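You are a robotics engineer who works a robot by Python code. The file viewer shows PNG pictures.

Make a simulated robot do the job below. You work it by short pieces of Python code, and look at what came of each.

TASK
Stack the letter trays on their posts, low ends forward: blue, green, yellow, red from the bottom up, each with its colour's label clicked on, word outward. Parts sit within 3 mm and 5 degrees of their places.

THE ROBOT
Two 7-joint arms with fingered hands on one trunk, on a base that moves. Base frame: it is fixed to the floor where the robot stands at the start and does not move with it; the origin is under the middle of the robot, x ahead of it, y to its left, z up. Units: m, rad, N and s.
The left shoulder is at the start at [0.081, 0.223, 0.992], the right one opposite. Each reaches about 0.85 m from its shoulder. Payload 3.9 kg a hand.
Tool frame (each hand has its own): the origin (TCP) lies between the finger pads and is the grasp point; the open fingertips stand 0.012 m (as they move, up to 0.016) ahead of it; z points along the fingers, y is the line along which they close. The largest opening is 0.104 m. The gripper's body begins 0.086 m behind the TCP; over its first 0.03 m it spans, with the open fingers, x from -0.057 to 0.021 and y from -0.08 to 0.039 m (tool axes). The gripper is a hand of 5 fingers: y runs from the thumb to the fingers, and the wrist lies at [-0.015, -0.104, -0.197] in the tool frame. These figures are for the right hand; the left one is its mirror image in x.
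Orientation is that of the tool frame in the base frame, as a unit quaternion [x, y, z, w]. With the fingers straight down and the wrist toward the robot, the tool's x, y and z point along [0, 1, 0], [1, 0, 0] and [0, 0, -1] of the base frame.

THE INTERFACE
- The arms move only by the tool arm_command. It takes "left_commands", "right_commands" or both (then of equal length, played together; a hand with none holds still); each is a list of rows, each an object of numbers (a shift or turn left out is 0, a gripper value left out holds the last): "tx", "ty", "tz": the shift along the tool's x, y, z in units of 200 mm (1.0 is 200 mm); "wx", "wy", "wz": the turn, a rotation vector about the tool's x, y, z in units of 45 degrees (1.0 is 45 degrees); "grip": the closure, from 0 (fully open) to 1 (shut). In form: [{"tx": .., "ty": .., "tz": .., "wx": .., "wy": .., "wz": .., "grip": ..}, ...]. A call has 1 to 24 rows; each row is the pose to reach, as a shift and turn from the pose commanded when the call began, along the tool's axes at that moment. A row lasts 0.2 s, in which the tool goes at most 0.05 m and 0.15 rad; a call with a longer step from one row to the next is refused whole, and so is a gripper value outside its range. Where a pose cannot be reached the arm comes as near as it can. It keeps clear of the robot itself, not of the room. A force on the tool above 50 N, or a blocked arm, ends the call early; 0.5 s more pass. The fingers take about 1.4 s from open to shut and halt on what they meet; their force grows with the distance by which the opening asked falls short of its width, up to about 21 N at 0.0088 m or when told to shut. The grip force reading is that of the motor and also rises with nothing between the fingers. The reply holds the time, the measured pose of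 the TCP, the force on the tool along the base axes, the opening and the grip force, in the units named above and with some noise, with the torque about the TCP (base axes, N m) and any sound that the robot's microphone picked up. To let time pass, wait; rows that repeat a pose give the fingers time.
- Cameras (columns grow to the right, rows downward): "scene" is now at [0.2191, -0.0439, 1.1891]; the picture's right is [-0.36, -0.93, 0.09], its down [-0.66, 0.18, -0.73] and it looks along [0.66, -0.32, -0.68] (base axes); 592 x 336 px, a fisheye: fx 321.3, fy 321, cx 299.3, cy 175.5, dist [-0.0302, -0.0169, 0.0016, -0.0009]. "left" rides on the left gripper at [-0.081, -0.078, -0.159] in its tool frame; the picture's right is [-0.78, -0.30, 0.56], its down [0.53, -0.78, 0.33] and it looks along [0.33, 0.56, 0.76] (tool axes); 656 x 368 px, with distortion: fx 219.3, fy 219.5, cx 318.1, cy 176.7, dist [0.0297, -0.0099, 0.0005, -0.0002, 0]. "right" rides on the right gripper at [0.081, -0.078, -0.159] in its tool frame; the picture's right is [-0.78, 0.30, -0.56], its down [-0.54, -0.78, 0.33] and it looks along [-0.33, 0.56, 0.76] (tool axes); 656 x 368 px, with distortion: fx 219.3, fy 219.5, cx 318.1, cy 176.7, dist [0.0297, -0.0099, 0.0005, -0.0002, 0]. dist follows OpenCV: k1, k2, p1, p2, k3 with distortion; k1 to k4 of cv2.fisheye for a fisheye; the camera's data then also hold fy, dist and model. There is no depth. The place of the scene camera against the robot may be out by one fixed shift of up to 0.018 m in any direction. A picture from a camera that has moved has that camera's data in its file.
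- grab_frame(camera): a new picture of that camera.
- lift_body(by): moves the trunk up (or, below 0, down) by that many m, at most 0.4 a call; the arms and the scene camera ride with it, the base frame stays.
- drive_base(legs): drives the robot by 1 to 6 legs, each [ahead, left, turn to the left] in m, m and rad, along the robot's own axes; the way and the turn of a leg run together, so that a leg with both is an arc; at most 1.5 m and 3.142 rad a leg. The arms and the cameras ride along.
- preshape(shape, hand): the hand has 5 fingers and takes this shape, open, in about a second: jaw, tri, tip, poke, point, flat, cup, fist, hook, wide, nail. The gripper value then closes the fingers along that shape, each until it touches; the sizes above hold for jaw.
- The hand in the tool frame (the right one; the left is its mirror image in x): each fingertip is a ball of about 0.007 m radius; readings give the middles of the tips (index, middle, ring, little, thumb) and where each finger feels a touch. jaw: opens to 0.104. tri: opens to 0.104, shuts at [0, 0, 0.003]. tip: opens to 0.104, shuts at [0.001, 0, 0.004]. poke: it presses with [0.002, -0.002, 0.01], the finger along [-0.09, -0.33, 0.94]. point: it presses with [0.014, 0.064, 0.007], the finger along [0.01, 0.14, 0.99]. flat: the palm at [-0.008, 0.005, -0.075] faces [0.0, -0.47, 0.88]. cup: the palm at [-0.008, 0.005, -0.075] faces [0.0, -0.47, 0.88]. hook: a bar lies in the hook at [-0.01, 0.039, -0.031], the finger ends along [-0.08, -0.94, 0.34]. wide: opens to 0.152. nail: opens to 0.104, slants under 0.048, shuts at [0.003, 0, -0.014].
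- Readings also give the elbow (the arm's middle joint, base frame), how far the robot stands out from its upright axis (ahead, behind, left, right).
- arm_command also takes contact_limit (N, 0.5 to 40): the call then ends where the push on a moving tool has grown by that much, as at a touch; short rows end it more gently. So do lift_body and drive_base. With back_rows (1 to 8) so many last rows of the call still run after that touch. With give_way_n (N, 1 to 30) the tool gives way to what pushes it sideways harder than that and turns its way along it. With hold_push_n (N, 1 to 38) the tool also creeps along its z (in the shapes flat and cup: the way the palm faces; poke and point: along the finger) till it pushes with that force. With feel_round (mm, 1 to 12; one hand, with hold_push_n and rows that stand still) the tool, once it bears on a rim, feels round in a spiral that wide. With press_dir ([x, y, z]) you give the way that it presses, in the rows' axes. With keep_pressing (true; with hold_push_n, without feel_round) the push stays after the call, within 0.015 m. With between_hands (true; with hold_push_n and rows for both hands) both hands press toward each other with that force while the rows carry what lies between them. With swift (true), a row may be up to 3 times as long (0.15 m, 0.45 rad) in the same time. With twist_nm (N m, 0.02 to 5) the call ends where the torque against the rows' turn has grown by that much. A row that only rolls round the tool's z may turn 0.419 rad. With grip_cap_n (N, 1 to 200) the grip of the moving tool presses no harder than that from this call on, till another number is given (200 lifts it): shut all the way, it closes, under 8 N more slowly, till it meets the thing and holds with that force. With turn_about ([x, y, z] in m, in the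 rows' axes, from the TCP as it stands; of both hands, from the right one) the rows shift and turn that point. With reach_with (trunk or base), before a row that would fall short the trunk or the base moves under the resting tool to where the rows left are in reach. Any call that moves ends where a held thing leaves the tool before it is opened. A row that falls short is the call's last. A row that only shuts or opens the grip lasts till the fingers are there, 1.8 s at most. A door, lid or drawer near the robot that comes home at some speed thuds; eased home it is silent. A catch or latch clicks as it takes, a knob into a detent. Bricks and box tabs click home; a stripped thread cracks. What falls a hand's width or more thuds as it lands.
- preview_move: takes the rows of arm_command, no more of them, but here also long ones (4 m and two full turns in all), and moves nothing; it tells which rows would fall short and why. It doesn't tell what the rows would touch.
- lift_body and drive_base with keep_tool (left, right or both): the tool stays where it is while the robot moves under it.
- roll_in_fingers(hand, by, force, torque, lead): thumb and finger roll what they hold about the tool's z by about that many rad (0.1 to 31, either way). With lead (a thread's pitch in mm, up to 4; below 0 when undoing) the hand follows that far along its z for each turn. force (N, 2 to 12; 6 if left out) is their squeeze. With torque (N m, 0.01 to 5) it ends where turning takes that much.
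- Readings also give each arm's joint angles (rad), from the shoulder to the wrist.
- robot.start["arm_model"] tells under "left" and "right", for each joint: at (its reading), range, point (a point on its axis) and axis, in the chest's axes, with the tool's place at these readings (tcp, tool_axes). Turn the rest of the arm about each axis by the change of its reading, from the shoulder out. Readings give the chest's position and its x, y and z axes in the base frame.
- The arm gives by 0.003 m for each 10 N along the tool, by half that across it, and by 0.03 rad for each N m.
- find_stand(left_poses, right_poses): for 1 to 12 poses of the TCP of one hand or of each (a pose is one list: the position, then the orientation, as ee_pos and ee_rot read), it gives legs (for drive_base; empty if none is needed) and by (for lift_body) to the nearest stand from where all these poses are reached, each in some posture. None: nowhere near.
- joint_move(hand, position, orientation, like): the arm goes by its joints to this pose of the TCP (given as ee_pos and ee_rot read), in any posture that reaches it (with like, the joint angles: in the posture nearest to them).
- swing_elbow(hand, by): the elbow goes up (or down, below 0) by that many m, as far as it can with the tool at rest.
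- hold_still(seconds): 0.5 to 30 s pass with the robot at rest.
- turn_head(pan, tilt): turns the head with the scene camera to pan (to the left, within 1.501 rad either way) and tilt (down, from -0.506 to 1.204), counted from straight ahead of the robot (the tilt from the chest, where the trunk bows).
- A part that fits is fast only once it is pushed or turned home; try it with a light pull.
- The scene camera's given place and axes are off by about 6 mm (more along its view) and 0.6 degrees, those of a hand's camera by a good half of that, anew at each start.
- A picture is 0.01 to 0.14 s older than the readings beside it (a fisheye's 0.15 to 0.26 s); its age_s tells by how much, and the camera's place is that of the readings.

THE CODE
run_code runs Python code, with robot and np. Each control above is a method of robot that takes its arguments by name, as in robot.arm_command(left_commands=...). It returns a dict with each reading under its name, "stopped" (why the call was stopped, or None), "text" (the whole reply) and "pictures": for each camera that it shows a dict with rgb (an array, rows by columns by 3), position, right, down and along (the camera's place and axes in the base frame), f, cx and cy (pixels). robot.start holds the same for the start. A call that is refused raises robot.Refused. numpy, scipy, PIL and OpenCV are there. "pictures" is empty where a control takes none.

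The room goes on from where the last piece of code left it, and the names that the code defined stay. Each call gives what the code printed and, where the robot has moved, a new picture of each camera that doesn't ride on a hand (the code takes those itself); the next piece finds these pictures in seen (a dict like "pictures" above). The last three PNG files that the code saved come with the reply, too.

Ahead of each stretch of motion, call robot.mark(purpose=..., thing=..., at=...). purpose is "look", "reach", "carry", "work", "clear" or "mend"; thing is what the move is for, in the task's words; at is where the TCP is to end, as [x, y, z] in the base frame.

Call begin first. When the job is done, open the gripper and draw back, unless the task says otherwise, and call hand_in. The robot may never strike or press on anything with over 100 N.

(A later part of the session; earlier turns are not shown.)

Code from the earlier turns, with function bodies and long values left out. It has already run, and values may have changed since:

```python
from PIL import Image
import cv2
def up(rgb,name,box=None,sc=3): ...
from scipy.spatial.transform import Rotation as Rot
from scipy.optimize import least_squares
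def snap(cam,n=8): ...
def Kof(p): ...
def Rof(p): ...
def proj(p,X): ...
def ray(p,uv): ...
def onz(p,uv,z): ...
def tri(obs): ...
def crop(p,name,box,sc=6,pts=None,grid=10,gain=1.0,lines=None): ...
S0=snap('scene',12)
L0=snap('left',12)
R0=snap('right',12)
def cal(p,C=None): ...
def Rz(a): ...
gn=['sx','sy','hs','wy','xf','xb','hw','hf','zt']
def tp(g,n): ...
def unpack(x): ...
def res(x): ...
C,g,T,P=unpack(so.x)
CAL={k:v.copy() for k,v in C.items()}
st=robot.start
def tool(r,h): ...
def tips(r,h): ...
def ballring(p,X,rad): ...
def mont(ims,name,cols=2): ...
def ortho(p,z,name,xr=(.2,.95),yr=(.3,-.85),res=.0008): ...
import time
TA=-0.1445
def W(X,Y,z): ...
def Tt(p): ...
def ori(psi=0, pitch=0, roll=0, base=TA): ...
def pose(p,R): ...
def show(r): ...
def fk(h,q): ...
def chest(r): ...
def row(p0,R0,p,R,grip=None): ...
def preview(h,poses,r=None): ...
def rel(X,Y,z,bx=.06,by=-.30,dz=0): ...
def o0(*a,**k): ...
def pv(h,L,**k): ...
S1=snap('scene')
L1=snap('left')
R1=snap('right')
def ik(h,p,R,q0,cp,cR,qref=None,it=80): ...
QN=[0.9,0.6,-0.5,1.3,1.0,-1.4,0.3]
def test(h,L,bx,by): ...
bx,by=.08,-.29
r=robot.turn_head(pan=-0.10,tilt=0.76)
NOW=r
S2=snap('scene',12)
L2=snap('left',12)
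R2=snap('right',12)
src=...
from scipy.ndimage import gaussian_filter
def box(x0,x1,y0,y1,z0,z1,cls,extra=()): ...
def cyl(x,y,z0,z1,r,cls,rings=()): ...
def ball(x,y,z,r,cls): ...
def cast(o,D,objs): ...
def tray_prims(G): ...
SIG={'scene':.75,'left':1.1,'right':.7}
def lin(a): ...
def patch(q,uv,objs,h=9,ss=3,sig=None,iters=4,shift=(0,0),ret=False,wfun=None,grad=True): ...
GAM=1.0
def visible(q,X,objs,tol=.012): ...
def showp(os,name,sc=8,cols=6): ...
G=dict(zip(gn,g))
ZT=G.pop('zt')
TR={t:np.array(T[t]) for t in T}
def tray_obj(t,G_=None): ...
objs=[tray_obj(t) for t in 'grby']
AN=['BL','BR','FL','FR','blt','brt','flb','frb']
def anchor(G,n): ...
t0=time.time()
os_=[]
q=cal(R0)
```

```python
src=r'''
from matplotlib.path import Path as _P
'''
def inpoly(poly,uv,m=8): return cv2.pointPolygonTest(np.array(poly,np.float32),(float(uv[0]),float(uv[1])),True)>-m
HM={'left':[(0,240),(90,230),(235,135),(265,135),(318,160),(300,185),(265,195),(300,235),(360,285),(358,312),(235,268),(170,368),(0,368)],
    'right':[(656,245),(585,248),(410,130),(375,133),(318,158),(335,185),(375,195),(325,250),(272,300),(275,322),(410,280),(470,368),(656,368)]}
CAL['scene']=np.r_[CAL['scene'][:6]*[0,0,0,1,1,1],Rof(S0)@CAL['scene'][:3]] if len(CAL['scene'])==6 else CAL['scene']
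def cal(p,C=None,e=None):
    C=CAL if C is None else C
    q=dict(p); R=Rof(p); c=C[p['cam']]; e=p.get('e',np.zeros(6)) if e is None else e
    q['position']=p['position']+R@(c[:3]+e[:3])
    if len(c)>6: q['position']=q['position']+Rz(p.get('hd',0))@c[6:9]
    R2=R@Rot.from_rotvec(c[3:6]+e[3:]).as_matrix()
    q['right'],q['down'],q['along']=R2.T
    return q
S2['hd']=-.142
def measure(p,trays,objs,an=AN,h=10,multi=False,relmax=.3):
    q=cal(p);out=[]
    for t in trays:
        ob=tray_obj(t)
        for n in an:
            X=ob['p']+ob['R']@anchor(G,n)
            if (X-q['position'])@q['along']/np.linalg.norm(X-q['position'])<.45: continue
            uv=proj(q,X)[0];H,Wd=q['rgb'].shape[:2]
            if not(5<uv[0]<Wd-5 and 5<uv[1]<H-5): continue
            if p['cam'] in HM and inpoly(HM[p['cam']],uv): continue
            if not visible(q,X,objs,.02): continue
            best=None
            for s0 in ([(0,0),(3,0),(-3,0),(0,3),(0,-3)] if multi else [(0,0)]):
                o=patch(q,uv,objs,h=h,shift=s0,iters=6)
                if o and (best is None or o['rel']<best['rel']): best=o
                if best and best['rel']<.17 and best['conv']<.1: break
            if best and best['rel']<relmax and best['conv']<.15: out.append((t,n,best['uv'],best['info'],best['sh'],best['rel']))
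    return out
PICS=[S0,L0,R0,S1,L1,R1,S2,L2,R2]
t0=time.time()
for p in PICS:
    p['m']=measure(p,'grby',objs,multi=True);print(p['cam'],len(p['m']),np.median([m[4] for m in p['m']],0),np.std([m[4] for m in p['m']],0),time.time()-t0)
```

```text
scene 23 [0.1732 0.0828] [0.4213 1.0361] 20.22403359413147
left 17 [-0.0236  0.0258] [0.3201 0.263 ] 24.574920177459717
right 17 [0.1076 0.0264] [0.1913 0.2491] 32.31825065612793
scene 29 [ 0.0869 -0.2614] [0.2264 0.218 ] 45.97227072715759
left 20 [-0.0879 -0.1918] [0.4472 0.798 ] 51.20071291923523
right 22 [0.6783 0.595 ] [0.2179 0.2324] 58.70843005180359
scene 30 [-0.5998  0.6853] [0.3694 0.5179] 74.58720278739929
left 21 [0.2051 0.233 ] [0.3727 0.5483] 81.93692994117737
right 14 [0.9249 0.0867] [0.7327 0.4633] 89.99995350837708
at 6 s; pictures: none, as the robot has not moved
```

```python
src=r'''
GK=['sx','sy','hs','wy','xf','xb','hw']
def bundle(PICS,extra=None,verbose=True,pe=(.0006,.0012),fitG=True):
    global CAL,ZT,TR,G,COV
    keys=sorted({(m[0]) for p in PICS for m in p['m']})
    x0=np.r_[CAL['left'],CAL['right'],CAL['scene'],[G[k] for k in GK],ZT,np.concatenate([TR[t] for t in keys]),np.concatenate([p.get('e',np.zeros(6)) for p in PICS])]
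    n0=21+len(GK)+1;n1=n0+3*len(keys)
    for p in PICS:
        p['_L']=np.array([np.linalg.cholesky(np.linalg.inv(np.linalg.inv(m[3])+np.eye(2)*(.1**2+(0.15**2 if m[1].islower() else 0)))).T for m in p['m']]);p['_uv']=np.array([m[2] for m in p['m']])
    def un(x):
        G_=dict(G);G_.update(zip(GK,x[21:21+len(GK)]))
        return {'left':x[:6],'right':x[6:12],'scene':x[12:21]},G_,x[n0-1],{t:x[n0+3*i:n0+3*i+3] for i,t in enumerate(keys)},x[n1:].reshape(-1,6)
    def res(x):
        C,G_,zt,T_,E=un(x);r=[];A={n:anchor(G_,n) for n in AN};RR={t:Rz(T_[t][2]) for t in keys}
        for p,e in zip(PICS,E):
            if len(p['m']):
                X=np.array([RR[m[0]]@A[m[1]]+[T_[m[0]][0],T_[m[0]][1],zt] for m in p['m']])
                d=np.einsum('nij,nj->ni',p['_L'],proj(cal(p,C,e),X)-p['_uv']);n=np.linalg.norm(d,axis=1,keepdims=True)
                r.append((d/np.sqrt(np.maximum(1,n/2))).ravel())
            r.append(e[:3]/pe[0]);r.append(e[3:]/pe[1])
        for c in('left','right'): r+=[C[c][:3]/.0025,C[c][3:]/.005]
        r+=[C['scene'][:3]/.005,C['scene'][3:6]/.009,C['scene'][6:]/.008]
        if not fitG: r.append((x[21:21+len(GK)]-x0[21:21+len(GK)])/1e-5)
        if extra: r.append(extra(C,G_,zt,T_))
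        return np.concatenate(r)
    so=least_squares(res,x0,x_scale=.01,max_nfev=15)
    CAL,G,ZT,T_,E=un(so.x);TR.update(T_)
    for p,e in zip(PICS,E): p['e']=e
    COV=np.linalg.inv(so.jac.T@so.jac);sd=np.sqrt(np.diag(COV))
    if verbose:
        print('rms',np.sqrt(np.mean(so.fun**2)));print({k:(v*1000).round(1) for k,v in CAL.items()});print('sd',(sd[:21]*1000).round(1))
        print({k:round(float(G[k])*1000,2) for k in G},'ZT',round(ZT,4),(sd[21:n0]*1000).round(1))
        for i,t in enumerate(keys): print(t,Tt([*TR[t][:2],0])[:2],np.degrees(TR[t][2]-TA).round(2),(sd[n0+3*i:n0+3*i+3]*1000).round(1))
        print((E*1000).round(1))
'''
exec(src);open('lib2.py','w').write(src)
bundle(PICS)
objs=[tray_obj(t) for t in 'grby']
```

```text
rms 0.6030815535811462
{'left': array([-3.9,  3. , -2.9,  2.5,  2.1, -0.9]), 'right': array([ 2. ,  0.1,  5.1, -0.3,  3.2, -2.9]), 'scene': array([ 3.2,  1.6, -4.1, -4.3, 11.6,  5.8, -6.1, -2.1, -6. ])}
sd [1.8 1.8 1.8 1.6 1.5 1.6 1.7 1.8 1.7 1.6 1.5 1.5 3.  3.  2.9 1.2 1.5 1.4 2.8 3.1 3.7]
{'sx': 84.64, 'sy': 91.64, 'hs': 32.88, 'wy': 84.58, 'xf': -117.5, 'xb': 117.34, 'hw': 33.56, 'hf': 16.38, 't': 3.0, 'tf': 3.0, 'ro': 9.0, 'ri': 4.5, 'xs': -97.0, 'ny': 29.0, 'nw': 6.0, 'nh': 2.0} ZT 0.8221 [0.2 0.2 0.2 0.2 0.2 0.3 0.2 2. ]
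b [ 0.5722 -0.3556] -0.05 [2.  1.9 1.8]
g [0.6154 0.1063] 179.87 [2.2 2.1 2. ]
r [ 0.5725 -0.1165] -0.08 [2.  1.9 1.8]
y [ 0.5719 -0.5945] -0.04 [2.  1.9 1.8]
[[ 0.  -0.1  0.2 -0.4 -0.2 -0.1]
 [-0.  -0.1 -0.1  0.6  0.6  0.8]
 [ 0.3  0.3 -0.  -0.4  0.9  0.6]
 [-0.2  0.1 -0.3  0.1  0.3 -0.4]
 [ 0.1  0.3 -0.  -0.9 -0.1 -1. ]
 [ 0.1 -0.5 -0.   0.4 -0.2  0.6]
 [ 0.2 -0.1  0.1  0.2  0.1  0.6]
 [-0.3 -0.  -0.   0.4 -0.4  0.1]
 [-0.3  0.2  0.3 -0.  -0.5 -1.4]]
at 6 s; pictures: none, as the robot has not moved
```

```python
crop(S2,'a.png',(260,85,440,135),10)
crop(L2,'b.png',(340,80,520,200),9)
crop(R2,'c.png',(130,0,290,135),9)
for n,o in dict(b=[(S2,(390.2,110.2)),(L2,(454,124)),(R2,(249,101))],y=[(S2,(417.5,109.7)),(L2,(487.5,102)),(R2,(270.5,117))],r=[(S2,(361.3,110.8)),(L2,(423.3,143)),(R2,(226,83))],g=[(S2,(331,112)),(L2,(395.3,161)),(R2,(200,64.3))]).items():
    X,e=tri([(cal(p),uv) for p,uv in o]);print(n,Tt(X),e)
```

```text
b [ 0.7703 -0.5911  0.8406] [array([ 0.1, -0.3]), array([-0.5,  0.5]), array([0.2, 0.3])]
y [ 0.7711 -0.6645  0.8409] [array([-0.2, -0.4]), array([-0.1,  1. ]), array([0.6, 0.1])]
r [ 0.7709 -0.5181  0.8413] [array([ 0.1, -0.5]), array([-0.4,  0.2]), array([-0. ,  0.6])]
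g [ 0.7688 -0.4447  0.8423] [array([-0.3, -0.3]), array([ 0.2, -0.1]), array([-0.2,  0.3])]
at 6 s; pictures: a.png, b.png, c.png
```

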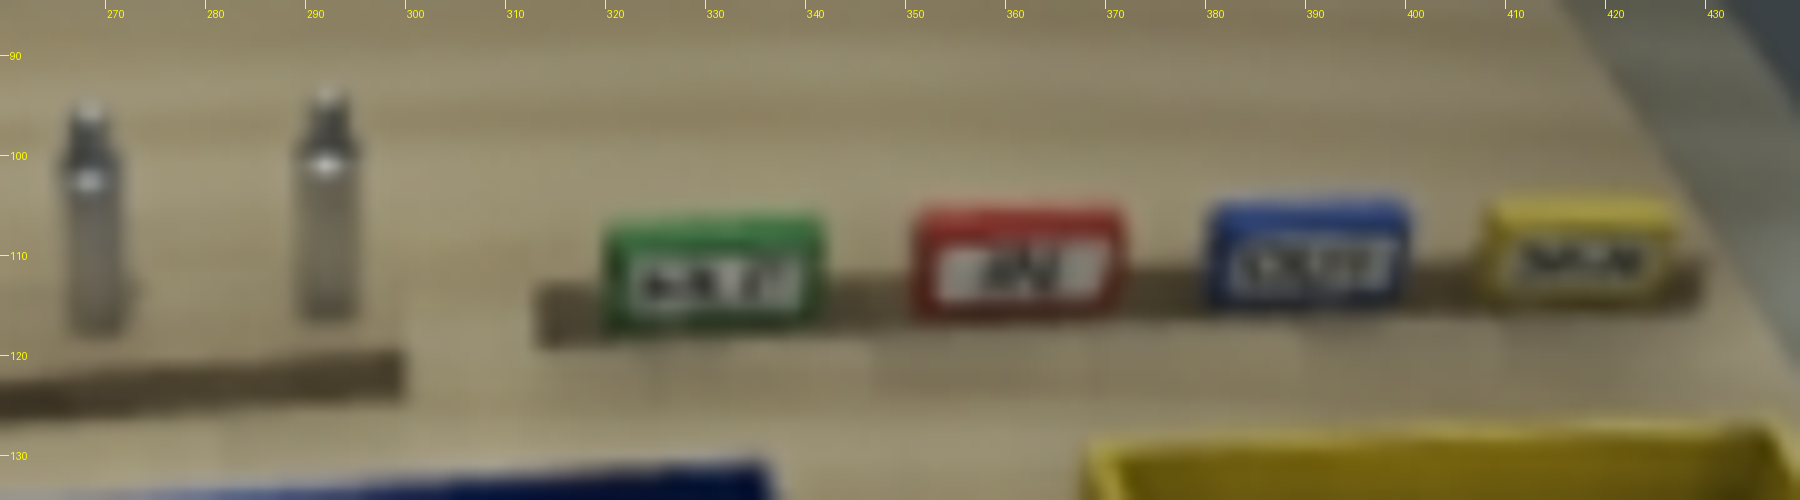

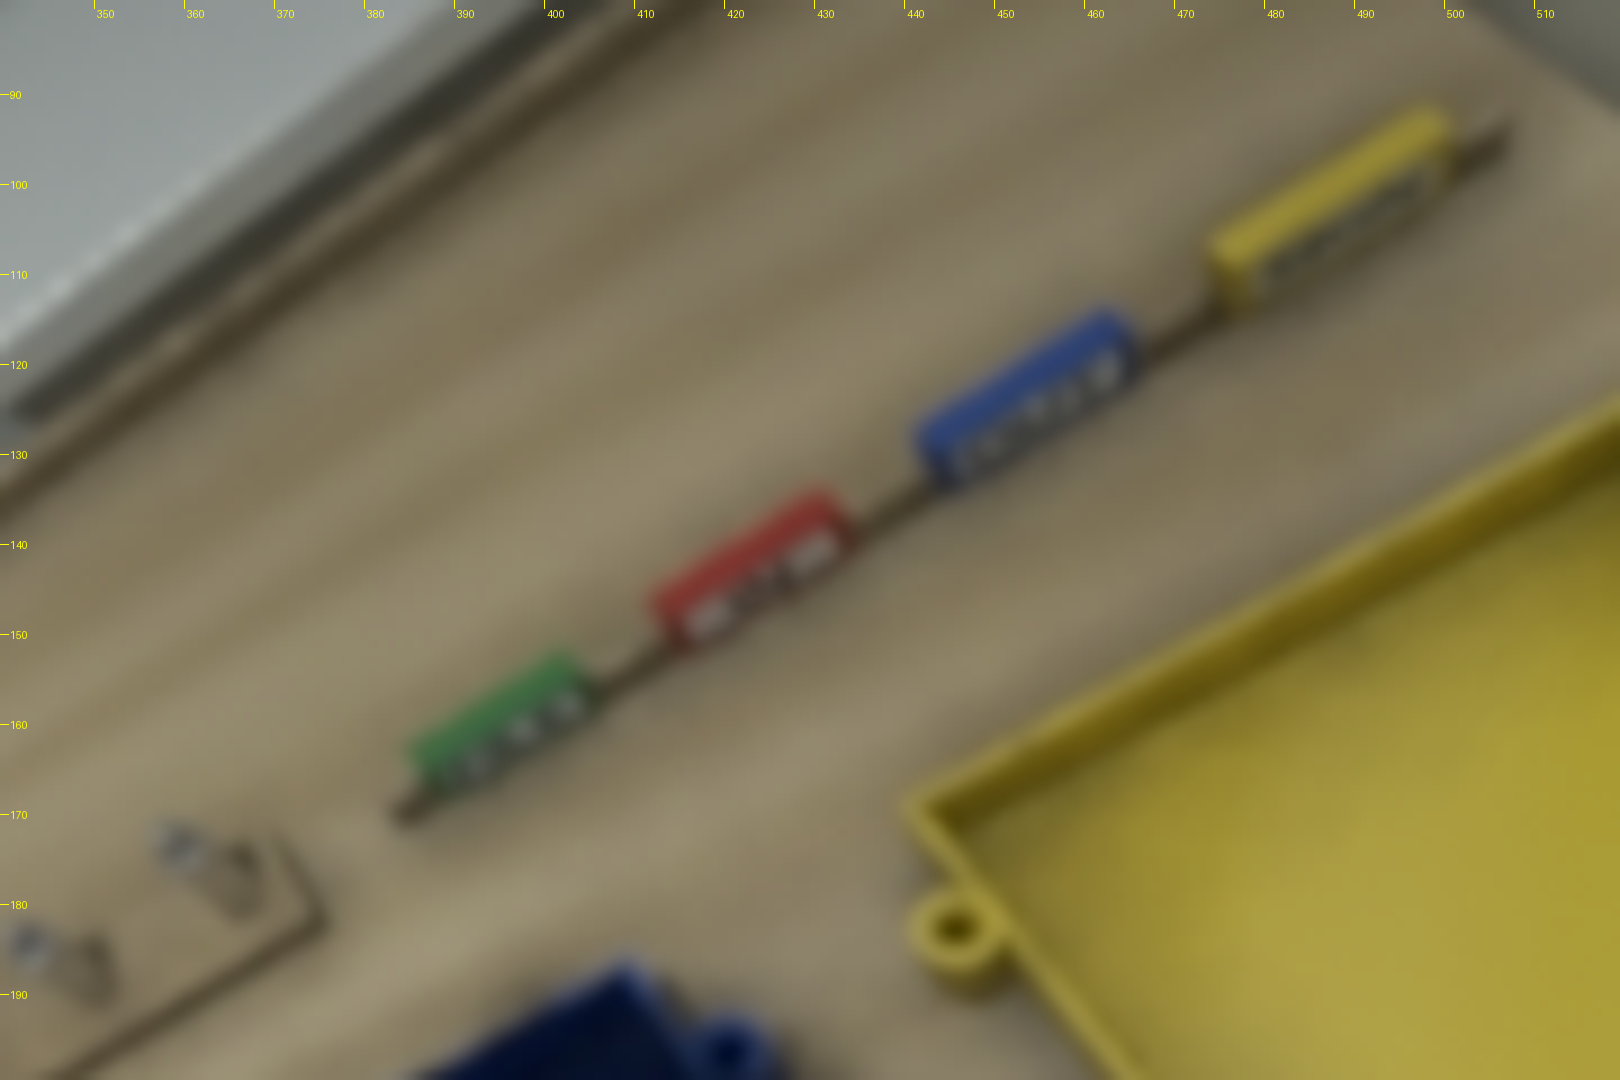

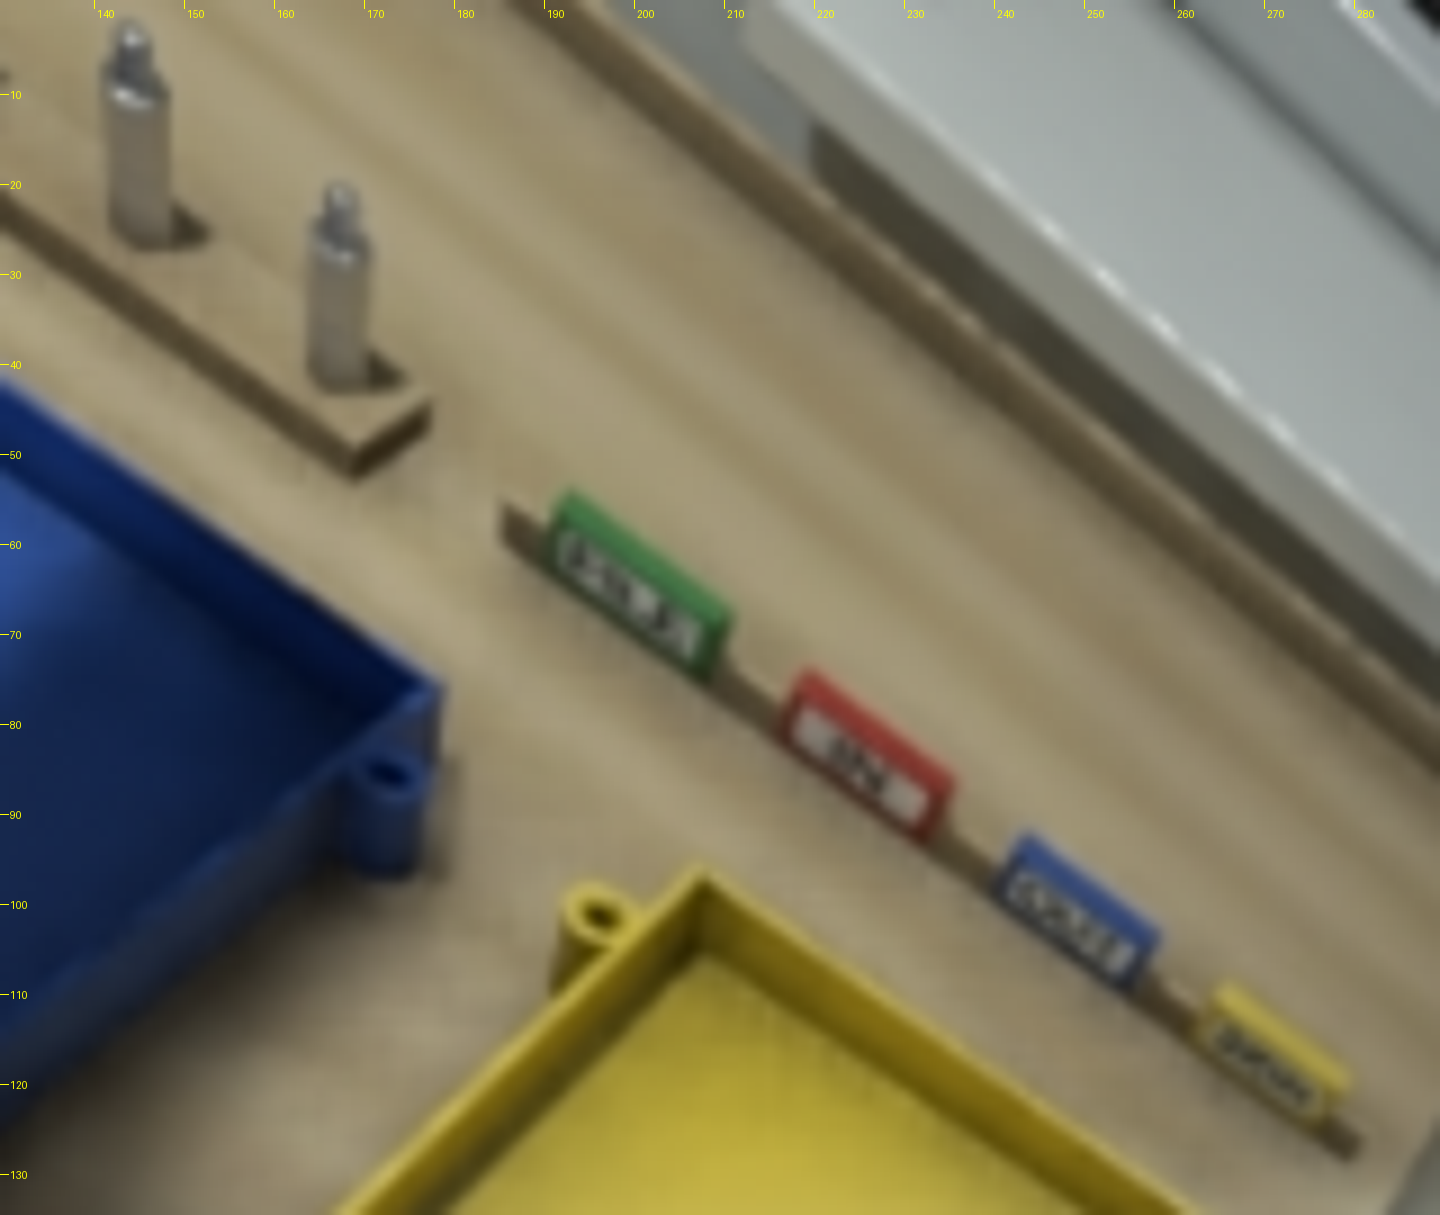

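```python
cp,cR=chest(NOW)
ph=W(.775,-.591,.915);Rh=ori(0)
qh,e,m,el=ik('right',ph,Rh,QN,cp,cR);print(qh,e,m,Tt(el))
q0=np.array(NOW['right_joint angles'])
for s in np.linspace(0,1,9):
    p,R,pts,ax=fk('right',q0+(qh-q0)*s);print(Tt(cp+cR@p),Tt(cp+cR@pts[3]),Tt(cR@R[:,2]).round(2))
robot.mark(purpose='reach',thing='blue label',at=[float(v) for v in W(.775,-.591,.84)])
r=robot.preshape(shape='tri',hand='right');NOW=r;print(r['right_fingertips'],r['right_width'])
```

```text
[ 1.2701  0.5099 -0.6339  1.0712  0.7126 -1.341   0.2281] 2.2247786310271853e-16 0.6661679875645543 [ 0.3914 -0.659   1.0066]
[ 0.382  -0.7259  1.2096] [ 0.0541 -0.8126  1.215 ] [-0.  0. -1.]
[ 0.4279 -0.767   1.1841] [ 0.0868 -0.8304  1.168 ] [ 0.07  0.1  -0.99]
[ 0.4786 -0.795   1.1458] [ 0.1264 -0.8371  1.1239] [ 0.11  0.18 -0.98]
[ 0.5332 -0.8053  1.099 ] [ 0.1712 -0.8324  1.0847] [ 0.12  0.23 -0.97]
[ 0.5896 -0.7955  1.0491] [ 0.219  -0.8167  1.0524] [ 0.1   0.26 -0.96]
[ 0.6446 -0.7659  1.0016] [ 0.2675 -0.7904  1.028 ] [ 0.07  0.25 -0.97]
[ 0.6952 -0.7193  0.9613] [ 0.314  -0.7544  1.0123] [ 0.03  0.2  -0.98]
[ 0.7392 -0.6595  0.9316] [ 0.3561 -0.7101  1.0054] [ 0.    0.12 -0.99]
[ 0.775 -0.591  0.915] [ 0.3914 -0.659   1.0066] [ 0.  0. -1.]
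[[0.0073, 0.0577, 0.0031], [-0.0098, 0.0587, 0.0041], [-0.0247, -0.0069, -0.0528], [-0.0361, -0.0092, -0.0553], [0.001, -0.0594, 0.0021]] 0.1023
at 7 s; pictures: scene
```

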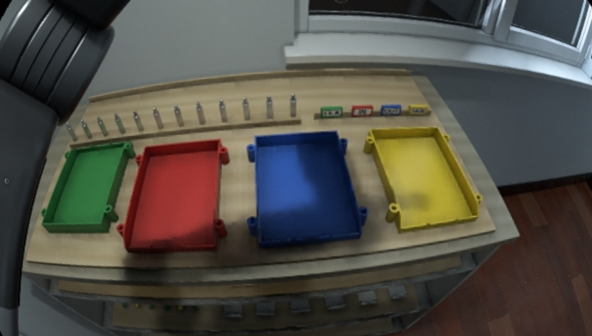

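```python
X,e=tri([(cal(S2),(285.5,64)),(cal(L2),(336,126)),(cal(R2),(212.5,4))]);print('sill',Tt(X),e)
assert Tt(X)[0]>.875
r=robot.joint_move(hand='right',position=[float(v) for v in ph],orientation=[float(v) for v in Rot.from_matrix(Rh).as_quat()],like=[float(v) for v in qh]);NOW=r;print(r['text'])
R3=snap('right',12);S3=snap('scene',12);S3['hd']=-.142
up(R3['rgb'],'a.png',sc=2.5)
```

```text
sill [ 0.9706 -0.3571  0.86  ] [array([-0.4, -0.7]), array([0.1, 0.2]), array([0.1, 0.7])]
clock: 10.8
left_ee_pos: [0.5128, -0.4587, 1.1932]
left_ee_rot: [0.756, 0.654, 0.001, -0.002]
left_wrist_force: [-0.5, -0.7, 0.8]
left_wrist_torque: [0.04, -0.01, -0.02]
left_width: 0.1035
left_gripper_force: 0.1
left_shape: jaw
left_fingertips: [[-0.0055, 0.0578, 0.0029], [0.0107, 0.0593, 0.0038], [0.0287, 0.0599, 0.0004], [0.0435, 0.0565, -0.0182], [0.0002, -0.059, 0.0025]]
left_joint angles: [1.97, -0.141, -0.942, 1.197, 0.946, -2.016, 1.08]
left_elbow: [0.4019, -0.1855, 1.2092]
right_ee_pos: [0.6819, -0.6965, 0.9153]
right_ee_rot: [0.756, 0.655, -0.001, 0.0]
right_wrist_force: [1.1, 0.3, -1.0]
right_wrist_torque: [0.02, -0.03, 0.01]
right_width: 0.1023
right_gripper_force: 0.1
right_shape: tri
right_fingertips: [[0.0073, 0.0577, 0.0031], [-0.0098, 0.0587, 0.0041], [-0.0246, -0.0072, -0.0549], [-0.0369, -0.0083, -0.0616], [-0.0002, -0.0603, 0.0019]]
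right_joint angles: [1.265, 0.513, -0.623, 1.093, 0.707, -1.354, 0.232]
right_elbow: [0.2916, -0.7076, 1.0019]
trunk travel left (down, up): [-0.225, 0.167]
robot x, y, heading: [0.0382, -0.2938, -0.141]
stands out: [0.773, 0.404, 0.283, 0.452]
chest position: [0.0373, -0.2961, 1.1086]
chest axes: [[0.9843, -0.1425, -0.1037], [0.1435, 0.9897, 0.0017], [0.1024, -0.0166, 0.9946]]
head pan, tilt: [-0.101, 0.759]
at 11 s; pictures: scene, a.png
```

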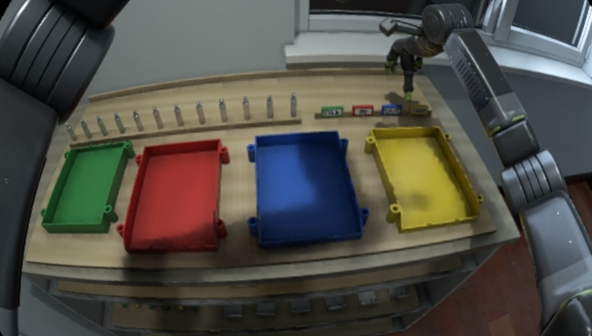

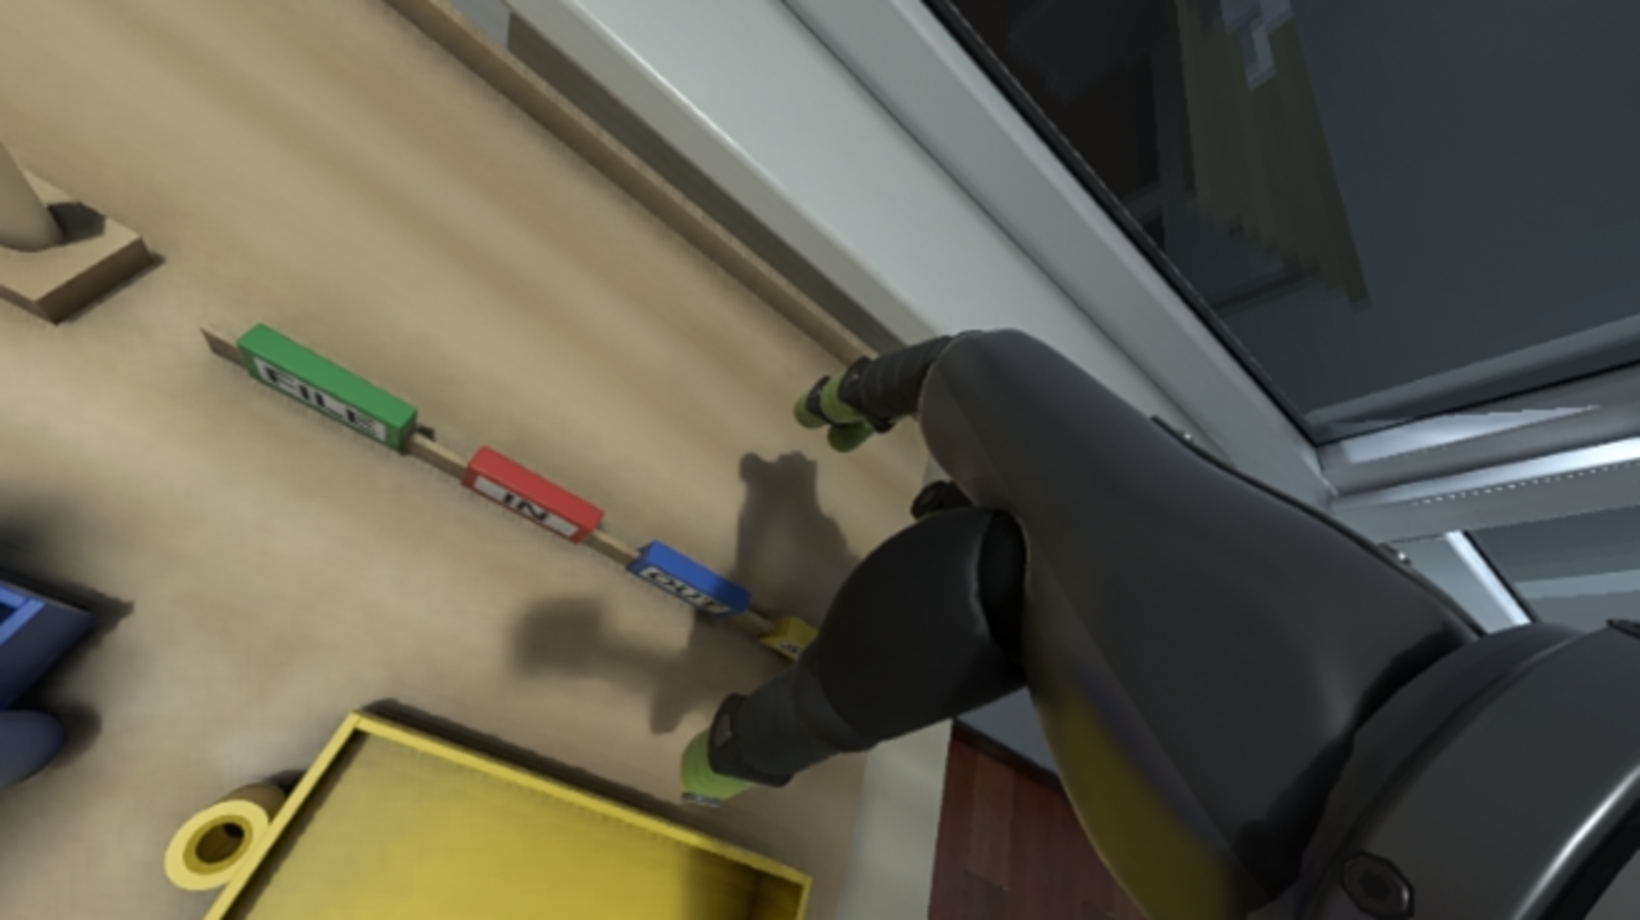

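```python
src=r'''
class Win:
    """a window of a picture with cached rays; resid(objs) gives the weighted misfit with free colours per face"""
    def __init__(s,p,uv,h,ss=3,sig=None,mask=None,q=None):
        s.q=q=q or cal(p);s.ss=ss;s.sig=sig or SIG[p['cam']];H,Wd=p['rgb'].shape[:2];u0,v0=int(round(uv[0])),int(round(uv[1]));hx,hy=(h,h) if np.isscalar(h) else h
        a0,a1,b0,b1=max(u0-hx,1),min(u0+hx+1,Wd-1),max(v0-hy,1),min(v0+hy+1,H-1);s.n=(b1-b0,a1-a0);s.h=max(hx,hy);s.box=(a0,b0,a1,b1)
        us=(np.arange((a0-3)*ss,(a1+3)*ss)+.5)/ss-.5;vs=(np.arange((b0-3)*ss,(b1+3)*ss)+.5)/ss-.5
        s.U,s.V=np.meshgrid(us,vs);rs=np.random.RandomState(0);j=rs.uniform(-.5,.5,(s.U.size,2))/ss
        s.D=ray(q,np.stack([s.U.ravel(),s.V.ravel()],1)+j);s.img=p['f32'][b0:b1,a0:a1]/255.;s.y=(s.img**GAM).reshape(-1,3)
        uu,vv=np.meshgrid(np.arange(a0,a1),np.arange(b0,b1));s.uu,s.vv=uu,vv
        s.w=np.exp(-(((uu-uv[0])/(.9*hx))**2+((vv-uv[1])/(.9*hy))**2)**3).ravel()
        if mask is not None: s.w=s.w*mask(uu,vv).ravel()
        dm=s.D.mean(0);e1=np.cross(dm,[0,0,1.]);s.e1=e1/(np.linalg.norm(e1)+1e-9);s.scale=None
    def near(s,objs,sel,d=4):
        T,ID,_=cast(s.q['position'],s.D,objs);m=sel(ID).reshape(s.U.shape)[3*s.ss+s.ss//2::s.ss,3*s.ss+s.ss//2::s.ss][:s.n[0],:s.n[1]]
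        dist=cv2.distanceTransform((~m).astype(np.uint8),cv2.DIST_L2,3);s.w=s.w*np.exp(-(dist/d)**4).ravel();return s
    def resid(s,objs):
        ss=s.ss;T,ID,NN=cast(s.q['position'],s.D,objs);ID=ID.reshape(s.U.shape);ne=(NN@s.e1).reshape(s.U.shape);B=[];reg=[]
        for k in np.unique(ID):
            m=(ID==k).astype(np.float32);B.append(m);reg.append(.02)
            if k%20==10 and k>0: B+=[m*ne,m*ne*ne];reg+=[.15,.15]
            n=m.sum()
            for Z in(s.U,s.V): B.append(m*(Z-(Z*m).sum()/n)/s.h);reg.append(.3)
        B=np.array(B,np.float32)
        A=np.stack([cv2.GaussianBlur(b,(0,0),s.sig*ss)[3*ss+ss//2::ss,3*ss+ss//2::ss][:s.n[0],:s.n[1]].ravel() for b in B],1).astype(float);Aw=A*s.w[:,None]
        c=np.linalg.solve(Aw.T@Aw+np.diag(np.array(reg)**2),Aw.T@(s.y*s.w[:,None]));s.model=np.clip(A@c,0,1).reshape(s.img.shape)**(1/GAM)
        r=((s.y-A@c)*s.w[:,None]).ravel();s.rms=np.sqrt((r**2).sum()/3/(s.w**2).sum())
        if s.scale is None: s.scale=s.rms
        return r/s.scale/6
def pfit(wins,fobjs,x0,steps,iters=6,prior=None,verbose=True):
    x=np.array(x0,float);steps=np.array(steps,float)
    def F(x):
        o=fobjs(x);r=[w.resid(o[i] if isinstance(o,tuple) else o) for i,w in enumerate(wins)]
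        if prior is not None: r.append((x-prior[0])/prior[1])
        return np.concatenate(r)
    r=F(x)
    for it in range(iters):
        for w in wins: w.scale=w.rms
        r=F(x);J=np.stack([(F(x+np.eye(len(x))[i]*steps[i])-F(x-np.eye(len(x))[i]*steps[i]))/2 for i in range(len(x))],1)
        Hs=J.T@J+1e-3*np.eye(len(x));d=-np.linalg.solve(Hs,J.T@r);d*=min(1,4/np.abs(d).max());best=(r@r,0)
        for a in(.5,1,2):
            r2=F(x+a*d*steps)
            if r2@r2<best[0]: best=(r2@r2,a)
        x=x+best[1]*d*steps;r=F(x)
        if np.abs(best[1]*d).max()<.1: break
    sd=np.sqrt(np.diag(np.linalg.inv(Hs)))*steps
    if verbose: print('it',it,'rms',[round(w.rms,4) for w in wins])
    return x,sd
def showw(wins,name,H=260,cols=3,gain=1.3):
    ims=[]
    for w in wins:
        ww=np.clip(w.w.reshape(w.n)[...,None]*1.5,.25,1)
        i=Image.fromarray((np.hstack([w.img,w.model*ww])*255*gain).clip(0,255).astype(np.uint8));sc=H/i.height;ims.append(i.resize((int(i.width*sc),H),Image.BICUBIC))
    mont(ims,name,cols)
def label_prims(L):
    w,t,h=L['w'],L['t'],L['h']
    return [box(-t/2,t/2,-w/2,w/2,-h,0,0),box(-t/2-2e-4,0,-L['sw']/2,L['sw']/2,-L['s1'],-L['s0'],2)]
def obj(prims,p,R,rad): return dict(R=R,p=np.array(p,float),prims=prims,rad=rad)
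'''
exec(src);open('lib3.py','w').write(src)
LB=dict(w=.052,t=.011,h=.026,sw=.044,s0=.005,s1=.021)
LY={'g':-.4447,'r':-.5181,'b':-.5911,'y':-.6645}
def labscene(x):
    L=dict(w=x[0],t=x[1],h=x[2],sw=x[3],s0=x[4],s1=x[5]);P=label_prims(L)
    return [obj(P,W(x[6],x[8]-i*x[9],x[7]),Rz(TA),.05) for i in range(4)]+[obj([box(-.0015,.0015,-.152,.152,0,x[10],0)],W(x[6],x[8]-1.5*x[9],ZT),Rz(TA),.17)]
x0=[.052,.011,.026,.044,.005,.021,.773,.85,-.4447,.0733,.014]
R3['m']=measure(R3,'by',objs,multi=True,h=14);print([(m[0],m[1],m[4]) for m in R3['m']])
wins=[]
for p,ids,h in((R3,(0,1,2),(46,36)),(S2,(0,1,2),(16,12)),(L2,(1,2),(18,15)),(R2,(0,1),(16,16))):
    for i in ids:
        o=labscene(x0);wins.append(Win(p,proj(cal(p),o[i]['p']-[0,0,.01])[0],h).near(o,lambda I:I//1000==i+1,5))
t0=time.time();x,sd=pfit(wins,labscene,x0,[.0005]*11,iters=5);print(x*1000,sd*1000,time.time()-t0)
showw(wins,'a.png')
```

```text
[('b', 'brt', array([ 1.9652, -4.3574])), ('y', 'blt', array([ 2.1276, -4.4281])), ('y', 'brt', array([ 1.3614, -3.3799]))]
it 4 rms [np.float64(0.0473), np.float64(0.0477), np.float64(0.0568), np.float64(0.04), np.float64(0.0463), np.float64(0.0293), np.float64(0.0246), np.float64(0.0175), np.float64(0.0327), np.float64(0.0405)]
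[  50.9477    9.9375   27.636    44.3522    2.079    21.4395  774.7476  848.8012 -443.6791   74.0787   11.7908] [0.3789 0.1841 0.5072 0.4137 0.4173 0.7125 0.1426 0.3449 0.2342 0.2294 1.1578] 125.03844451904297
at 11 s; pictures: none, as the robot has not moved
```

View /workdir/runs/start0/a.png

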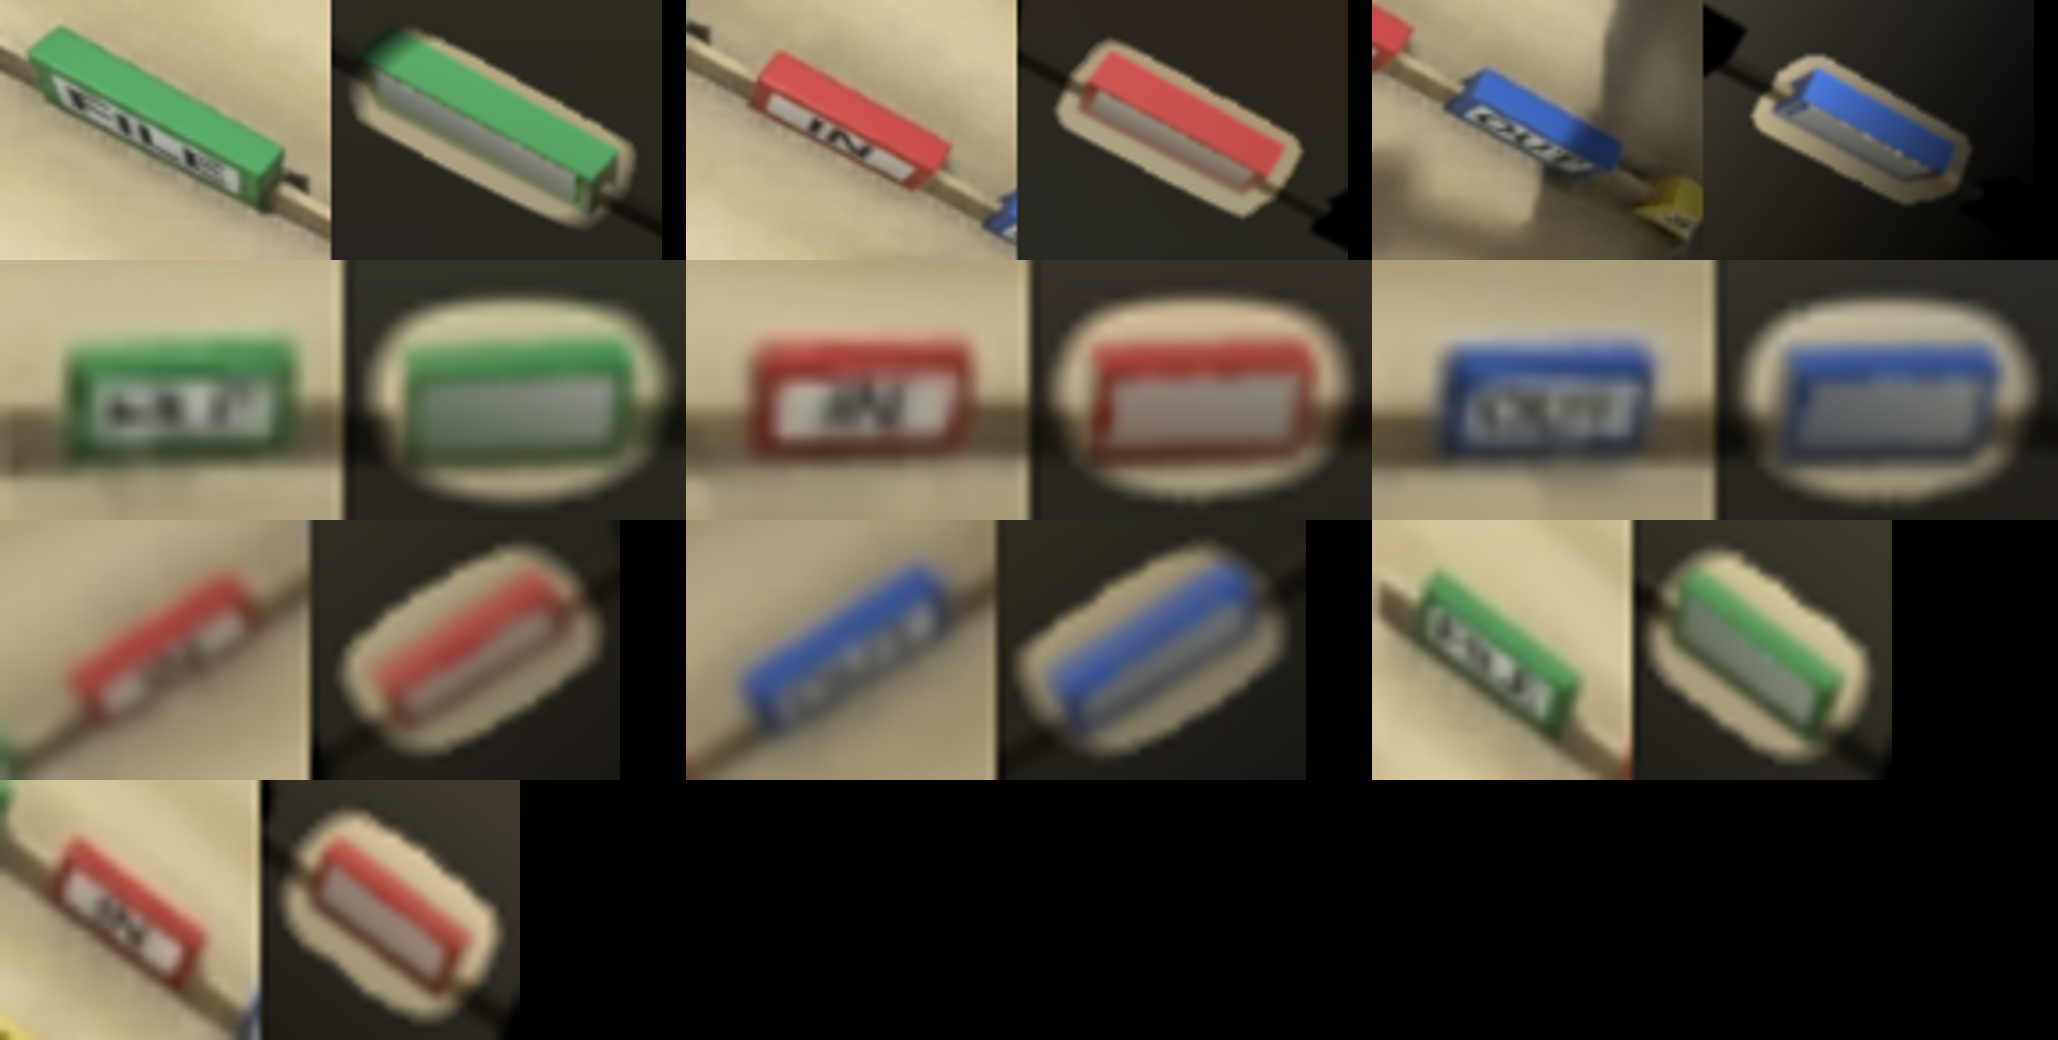

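```python
q=cal(R3);R3['m']=[];os_=[]
for t,n,h in(('y','BL',30),('y','blt',16),('y','brt',14),('b','brt',20),('b','brb',16)):
    ob=tray_obj(t);X=ob['p']+ob['R']@anchor(G,n);o=patch(q,proj(q,X)[0],objs,h=h,shift=(2,-4),iters=8,ret=True);os_.append(o);print(t,n,o['uv'],o['sh'],o['rel'])
    if n!='brb':R3['m'].append((t,n,o['uv'],o['info'],o['sh'],o['rel']))
showp(os_,'a1.png',sc=5,cols=3)
PICS.append(R3)
bundle(PICS)
q=cal(R3)
for m in R3['m']:
    ob=tray_obj(m[0]);print(m[:2],m[2]-proj(q,ob['p']+ob['R']@anchor(G,m[1]))[0])
print(S3['position'],S2['position'],S3['along'],S2['along'])
p_,R_=tool(NOW,'right');print(R_.T@(R3['position']-p_),R_.T@Rof(R3))
for P_,r_ in((R0,st),):
    p_,R_=tool(r_,'right');print(R_.T@(P_['position']-p_),R_.T@Rof(P_))
```

```text
y BL [ 87.2709 337.0872] [ 2.1737 -4.6122] 0.34345832387654707
y blt [140.1837 284.381 ] [ 2.1169 -4.4101] 0.23627192102670896
y brt [324.4824 350.5165] [ 1.3746 -3.3959] 0.13719705549325145
b brt [ 17.5105 241.0331] [ 2.0476 -4.3928] 0.20782102474731962
b brb [ 46.0588 246.2891] [ 8.8811 -3.8633] 0.4349672217267674
rms 0.6138766758692324
{'left': array([-4.3,  2.3, -2.9,  2.6,  1.1, -2.2]), 'right': array([ 2. ,  0.5,  5.5,  1.7,  4.2, -2.9]), 'scene': array([ 3.8,  1.1, -4.7, -3.8, 10.5,  5. , -5.3, -1.8, -6.5])}
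sd [1.8 1.7 1.7 1.5 1.4 1.4 1.7 1.7 1.7 1.3 1.3 1.3 3.  3.  2.8 1.2 1.3 1.2 2.8 3.  3.6]
{'sx': 84.81, 'sy': 91.76, 'hs': 32.97, 'wy': 84.69, 'xf': -117.65, 'xb': 117.64, 'hw': 33.7, 'hf': 16.38, 't': 3.0, 'tf': 3.0, 'ro': 9.0, 'ri': 4.5, 'xs': -97.0, 'ny': 29.0, 'nw': 6.0, 'nh': 2.0} ZT 0.8219 [0.1 0.1 0.2 0.1 0.2 0.2 0.2 1.8]
b [ 0.5738 -0.3556] 0.01 [1.8 1.7 1.4]
g [0.6165 0.107 ] 179.97 [2.  1.9 1.6]
r [ 0.5738 -0.1162] 0.0 [1.8 1.8 1.4]
y [ 0.5738 -0.5948] 0.02 [1.8 1.7 1.4]
[[-0.  -0.   0.2 -0.5 -0.3 -0.1]
 [-0.   0.  -0.1  0.5  0.6  0.8]
 [ 0.5 -0.  -0.  -0.1  0.9  0.3]
 [-0.2  0.1 -0.4  0.1  0.2 -0.3]
 [ 0.1  0.3 -0.1 -1.  -0.  -0.9]
 [ 0.2 -0.7 -0.2  0.7 -0.3  0.4]
 [ 0.2 -0.1  0.1  0.3  0.3  0.5]
 [-0.3 -0.2 -0.   0.7 -0.5  0. ]
 [-0.1 -0.1  0.4  0.4 -0.1 -1.3]
 [-0.5  0.9  0.2 -0.8 -0.2  0.5]]
('y', 'BL') [-0.0541  0.0297]
('y', 'blt') [ 0.1108 -0.2311]
('y', 'brt') [ 0.1144 -0.0246]
('b', 'brt') [-0.0875  0.1168]
[ 0.1741 -0.3262  1.2945] [ 0.171  -0.3269  1.2953] [ 0.6297 -0.1637 -0.7594] [ 0.6318 -0.1634 -0.7577]
[ 0.0816 -0.0781 -0.1583] [[-0.7768 -0.5344 -0.3332]
 [ 0.2955 -0.7765  0.5565]
 [-0.5561  0.3339  0.7611]]
[ 0.083  -0.078  -0.1584] [[-0.7775 -0.5344 -0.3315]
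 [ 0.2967 -0.7765  0.5558]
 [-0.5545  0.3338  0.7623]]
at 11 s; pictures: a1.png
```

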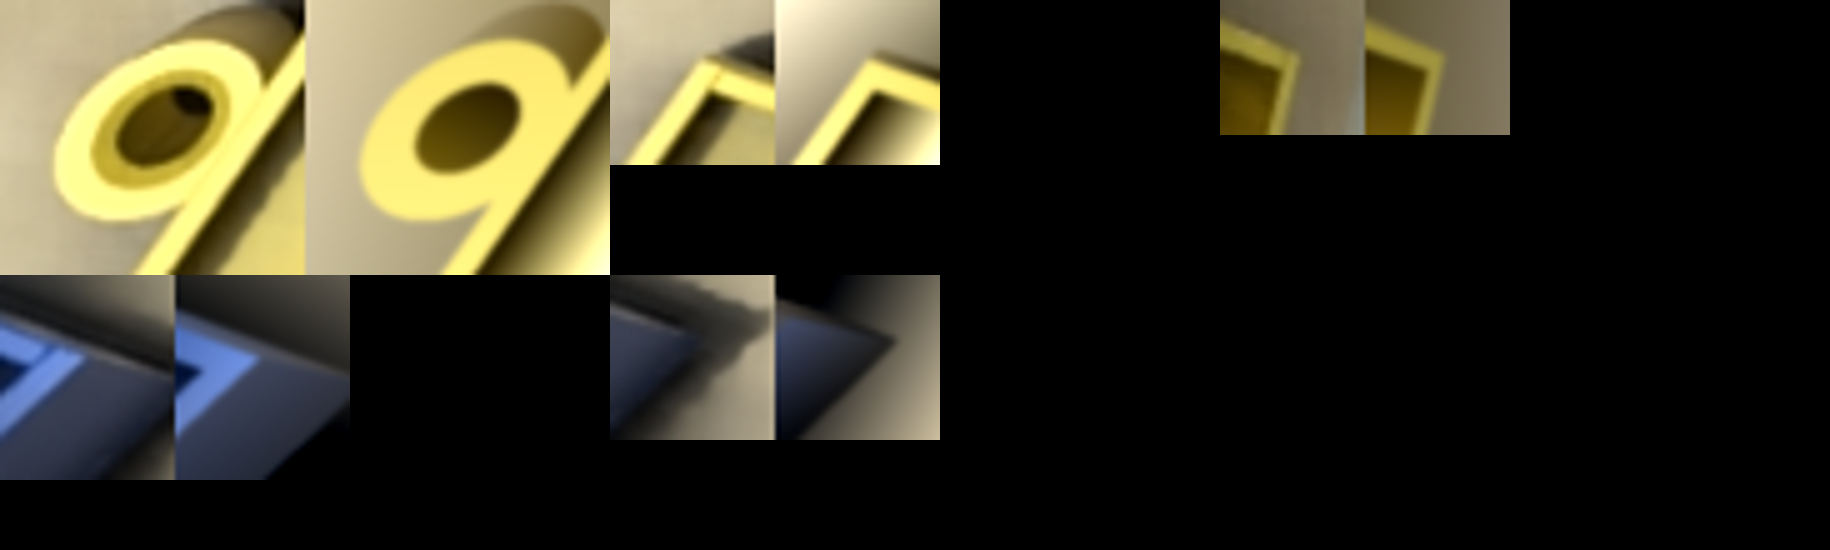

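```python
ps=[robot.grab_frame(camera='right') for i in range(6)]
print(np.array([p['pictures']['right']['position'] for p in ps])*1000);print(np.array([p['pictures']['right']['along'] for p in ps]));print(ps[0]['text'],ps[0]['taken'])
for P_,r_,h in((R0,st,'right'),(L0,st,'left'),(R3,NOW,'right')):
    p_,R_=tool(r_,h);print(R_.T@(P_['position']-p_))
x0=np.array([.051,.010,.0265,.0443,.003,.021,.7755,.8488,-.4437,.074,.012])
wins=[]
for p,ids,h in((R3,(0,1,2),(46,36)),(S2,(1,2),(16,12)),(L2,(1,2),(18,15))):
    for i in ids:
        o=labscene(x0);wins.append(Win(p,proj(cal(p),o[i]['p']-[0,0,.01])[0],h,ss=2 if p is R3 else 3).near(o,lambda I:I//1000==i+1,5))
idx=[0,1,2,4,6,7,8,9]
def f(y):
    x=x0.copy();x[idx]=y;return labscene(x)
t0=time.time();y,sd=pfit(wins,f,x0[idx],[.0005]*len(idx),iters=4);print(y*1000,sd*1000,time.time()-t0)
```

```text
[[ 616.5 -604.4 1073.6]
 [ 616.5 -604.4 1073.6]
 [ 616.5 -604.4 1073.6]
 [ 616.5 -604.4 1073.6]
 [ 616.5 -604.4 1073.6]
 [ 616.5 -604.4 1073.6]]
[[ 0.5023 -0.4101 -0.7613]
 [ 0.5023 -0.4101 -0.7613]
 [ 0.5023 -0.4101 -0.7613]
 [ 0.5023 -0.4101 -0.7613]
 [ 0.5023 -0.4101 -0.7613]
 [ 0.5023 -0.4101 -0.7613]]
taken 
[ 0.083  -0.078  -0.1584]
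[-0.0817 -0.0779 -0.1596]
[ 0.0816 -0.0781 -0.1583]
it 3 rms [np.float64(0.0431), np.float64(0.0445), np.float64(0.0534), np.float64(0.0468), np.float64(0.0302), np.float64(0.0222), np.float64(0.0125)]
[  50.1171    9.3961   26.1105    3.8335  773.9592  849.9371 -444.66     73.6148] [0.3329 0.1433 0.4425 0.3671 0.1068 0.2803 0.2368 0.215 ] 40.75105690956116
at 11 s; pictures: none, as the robot has not moved
```

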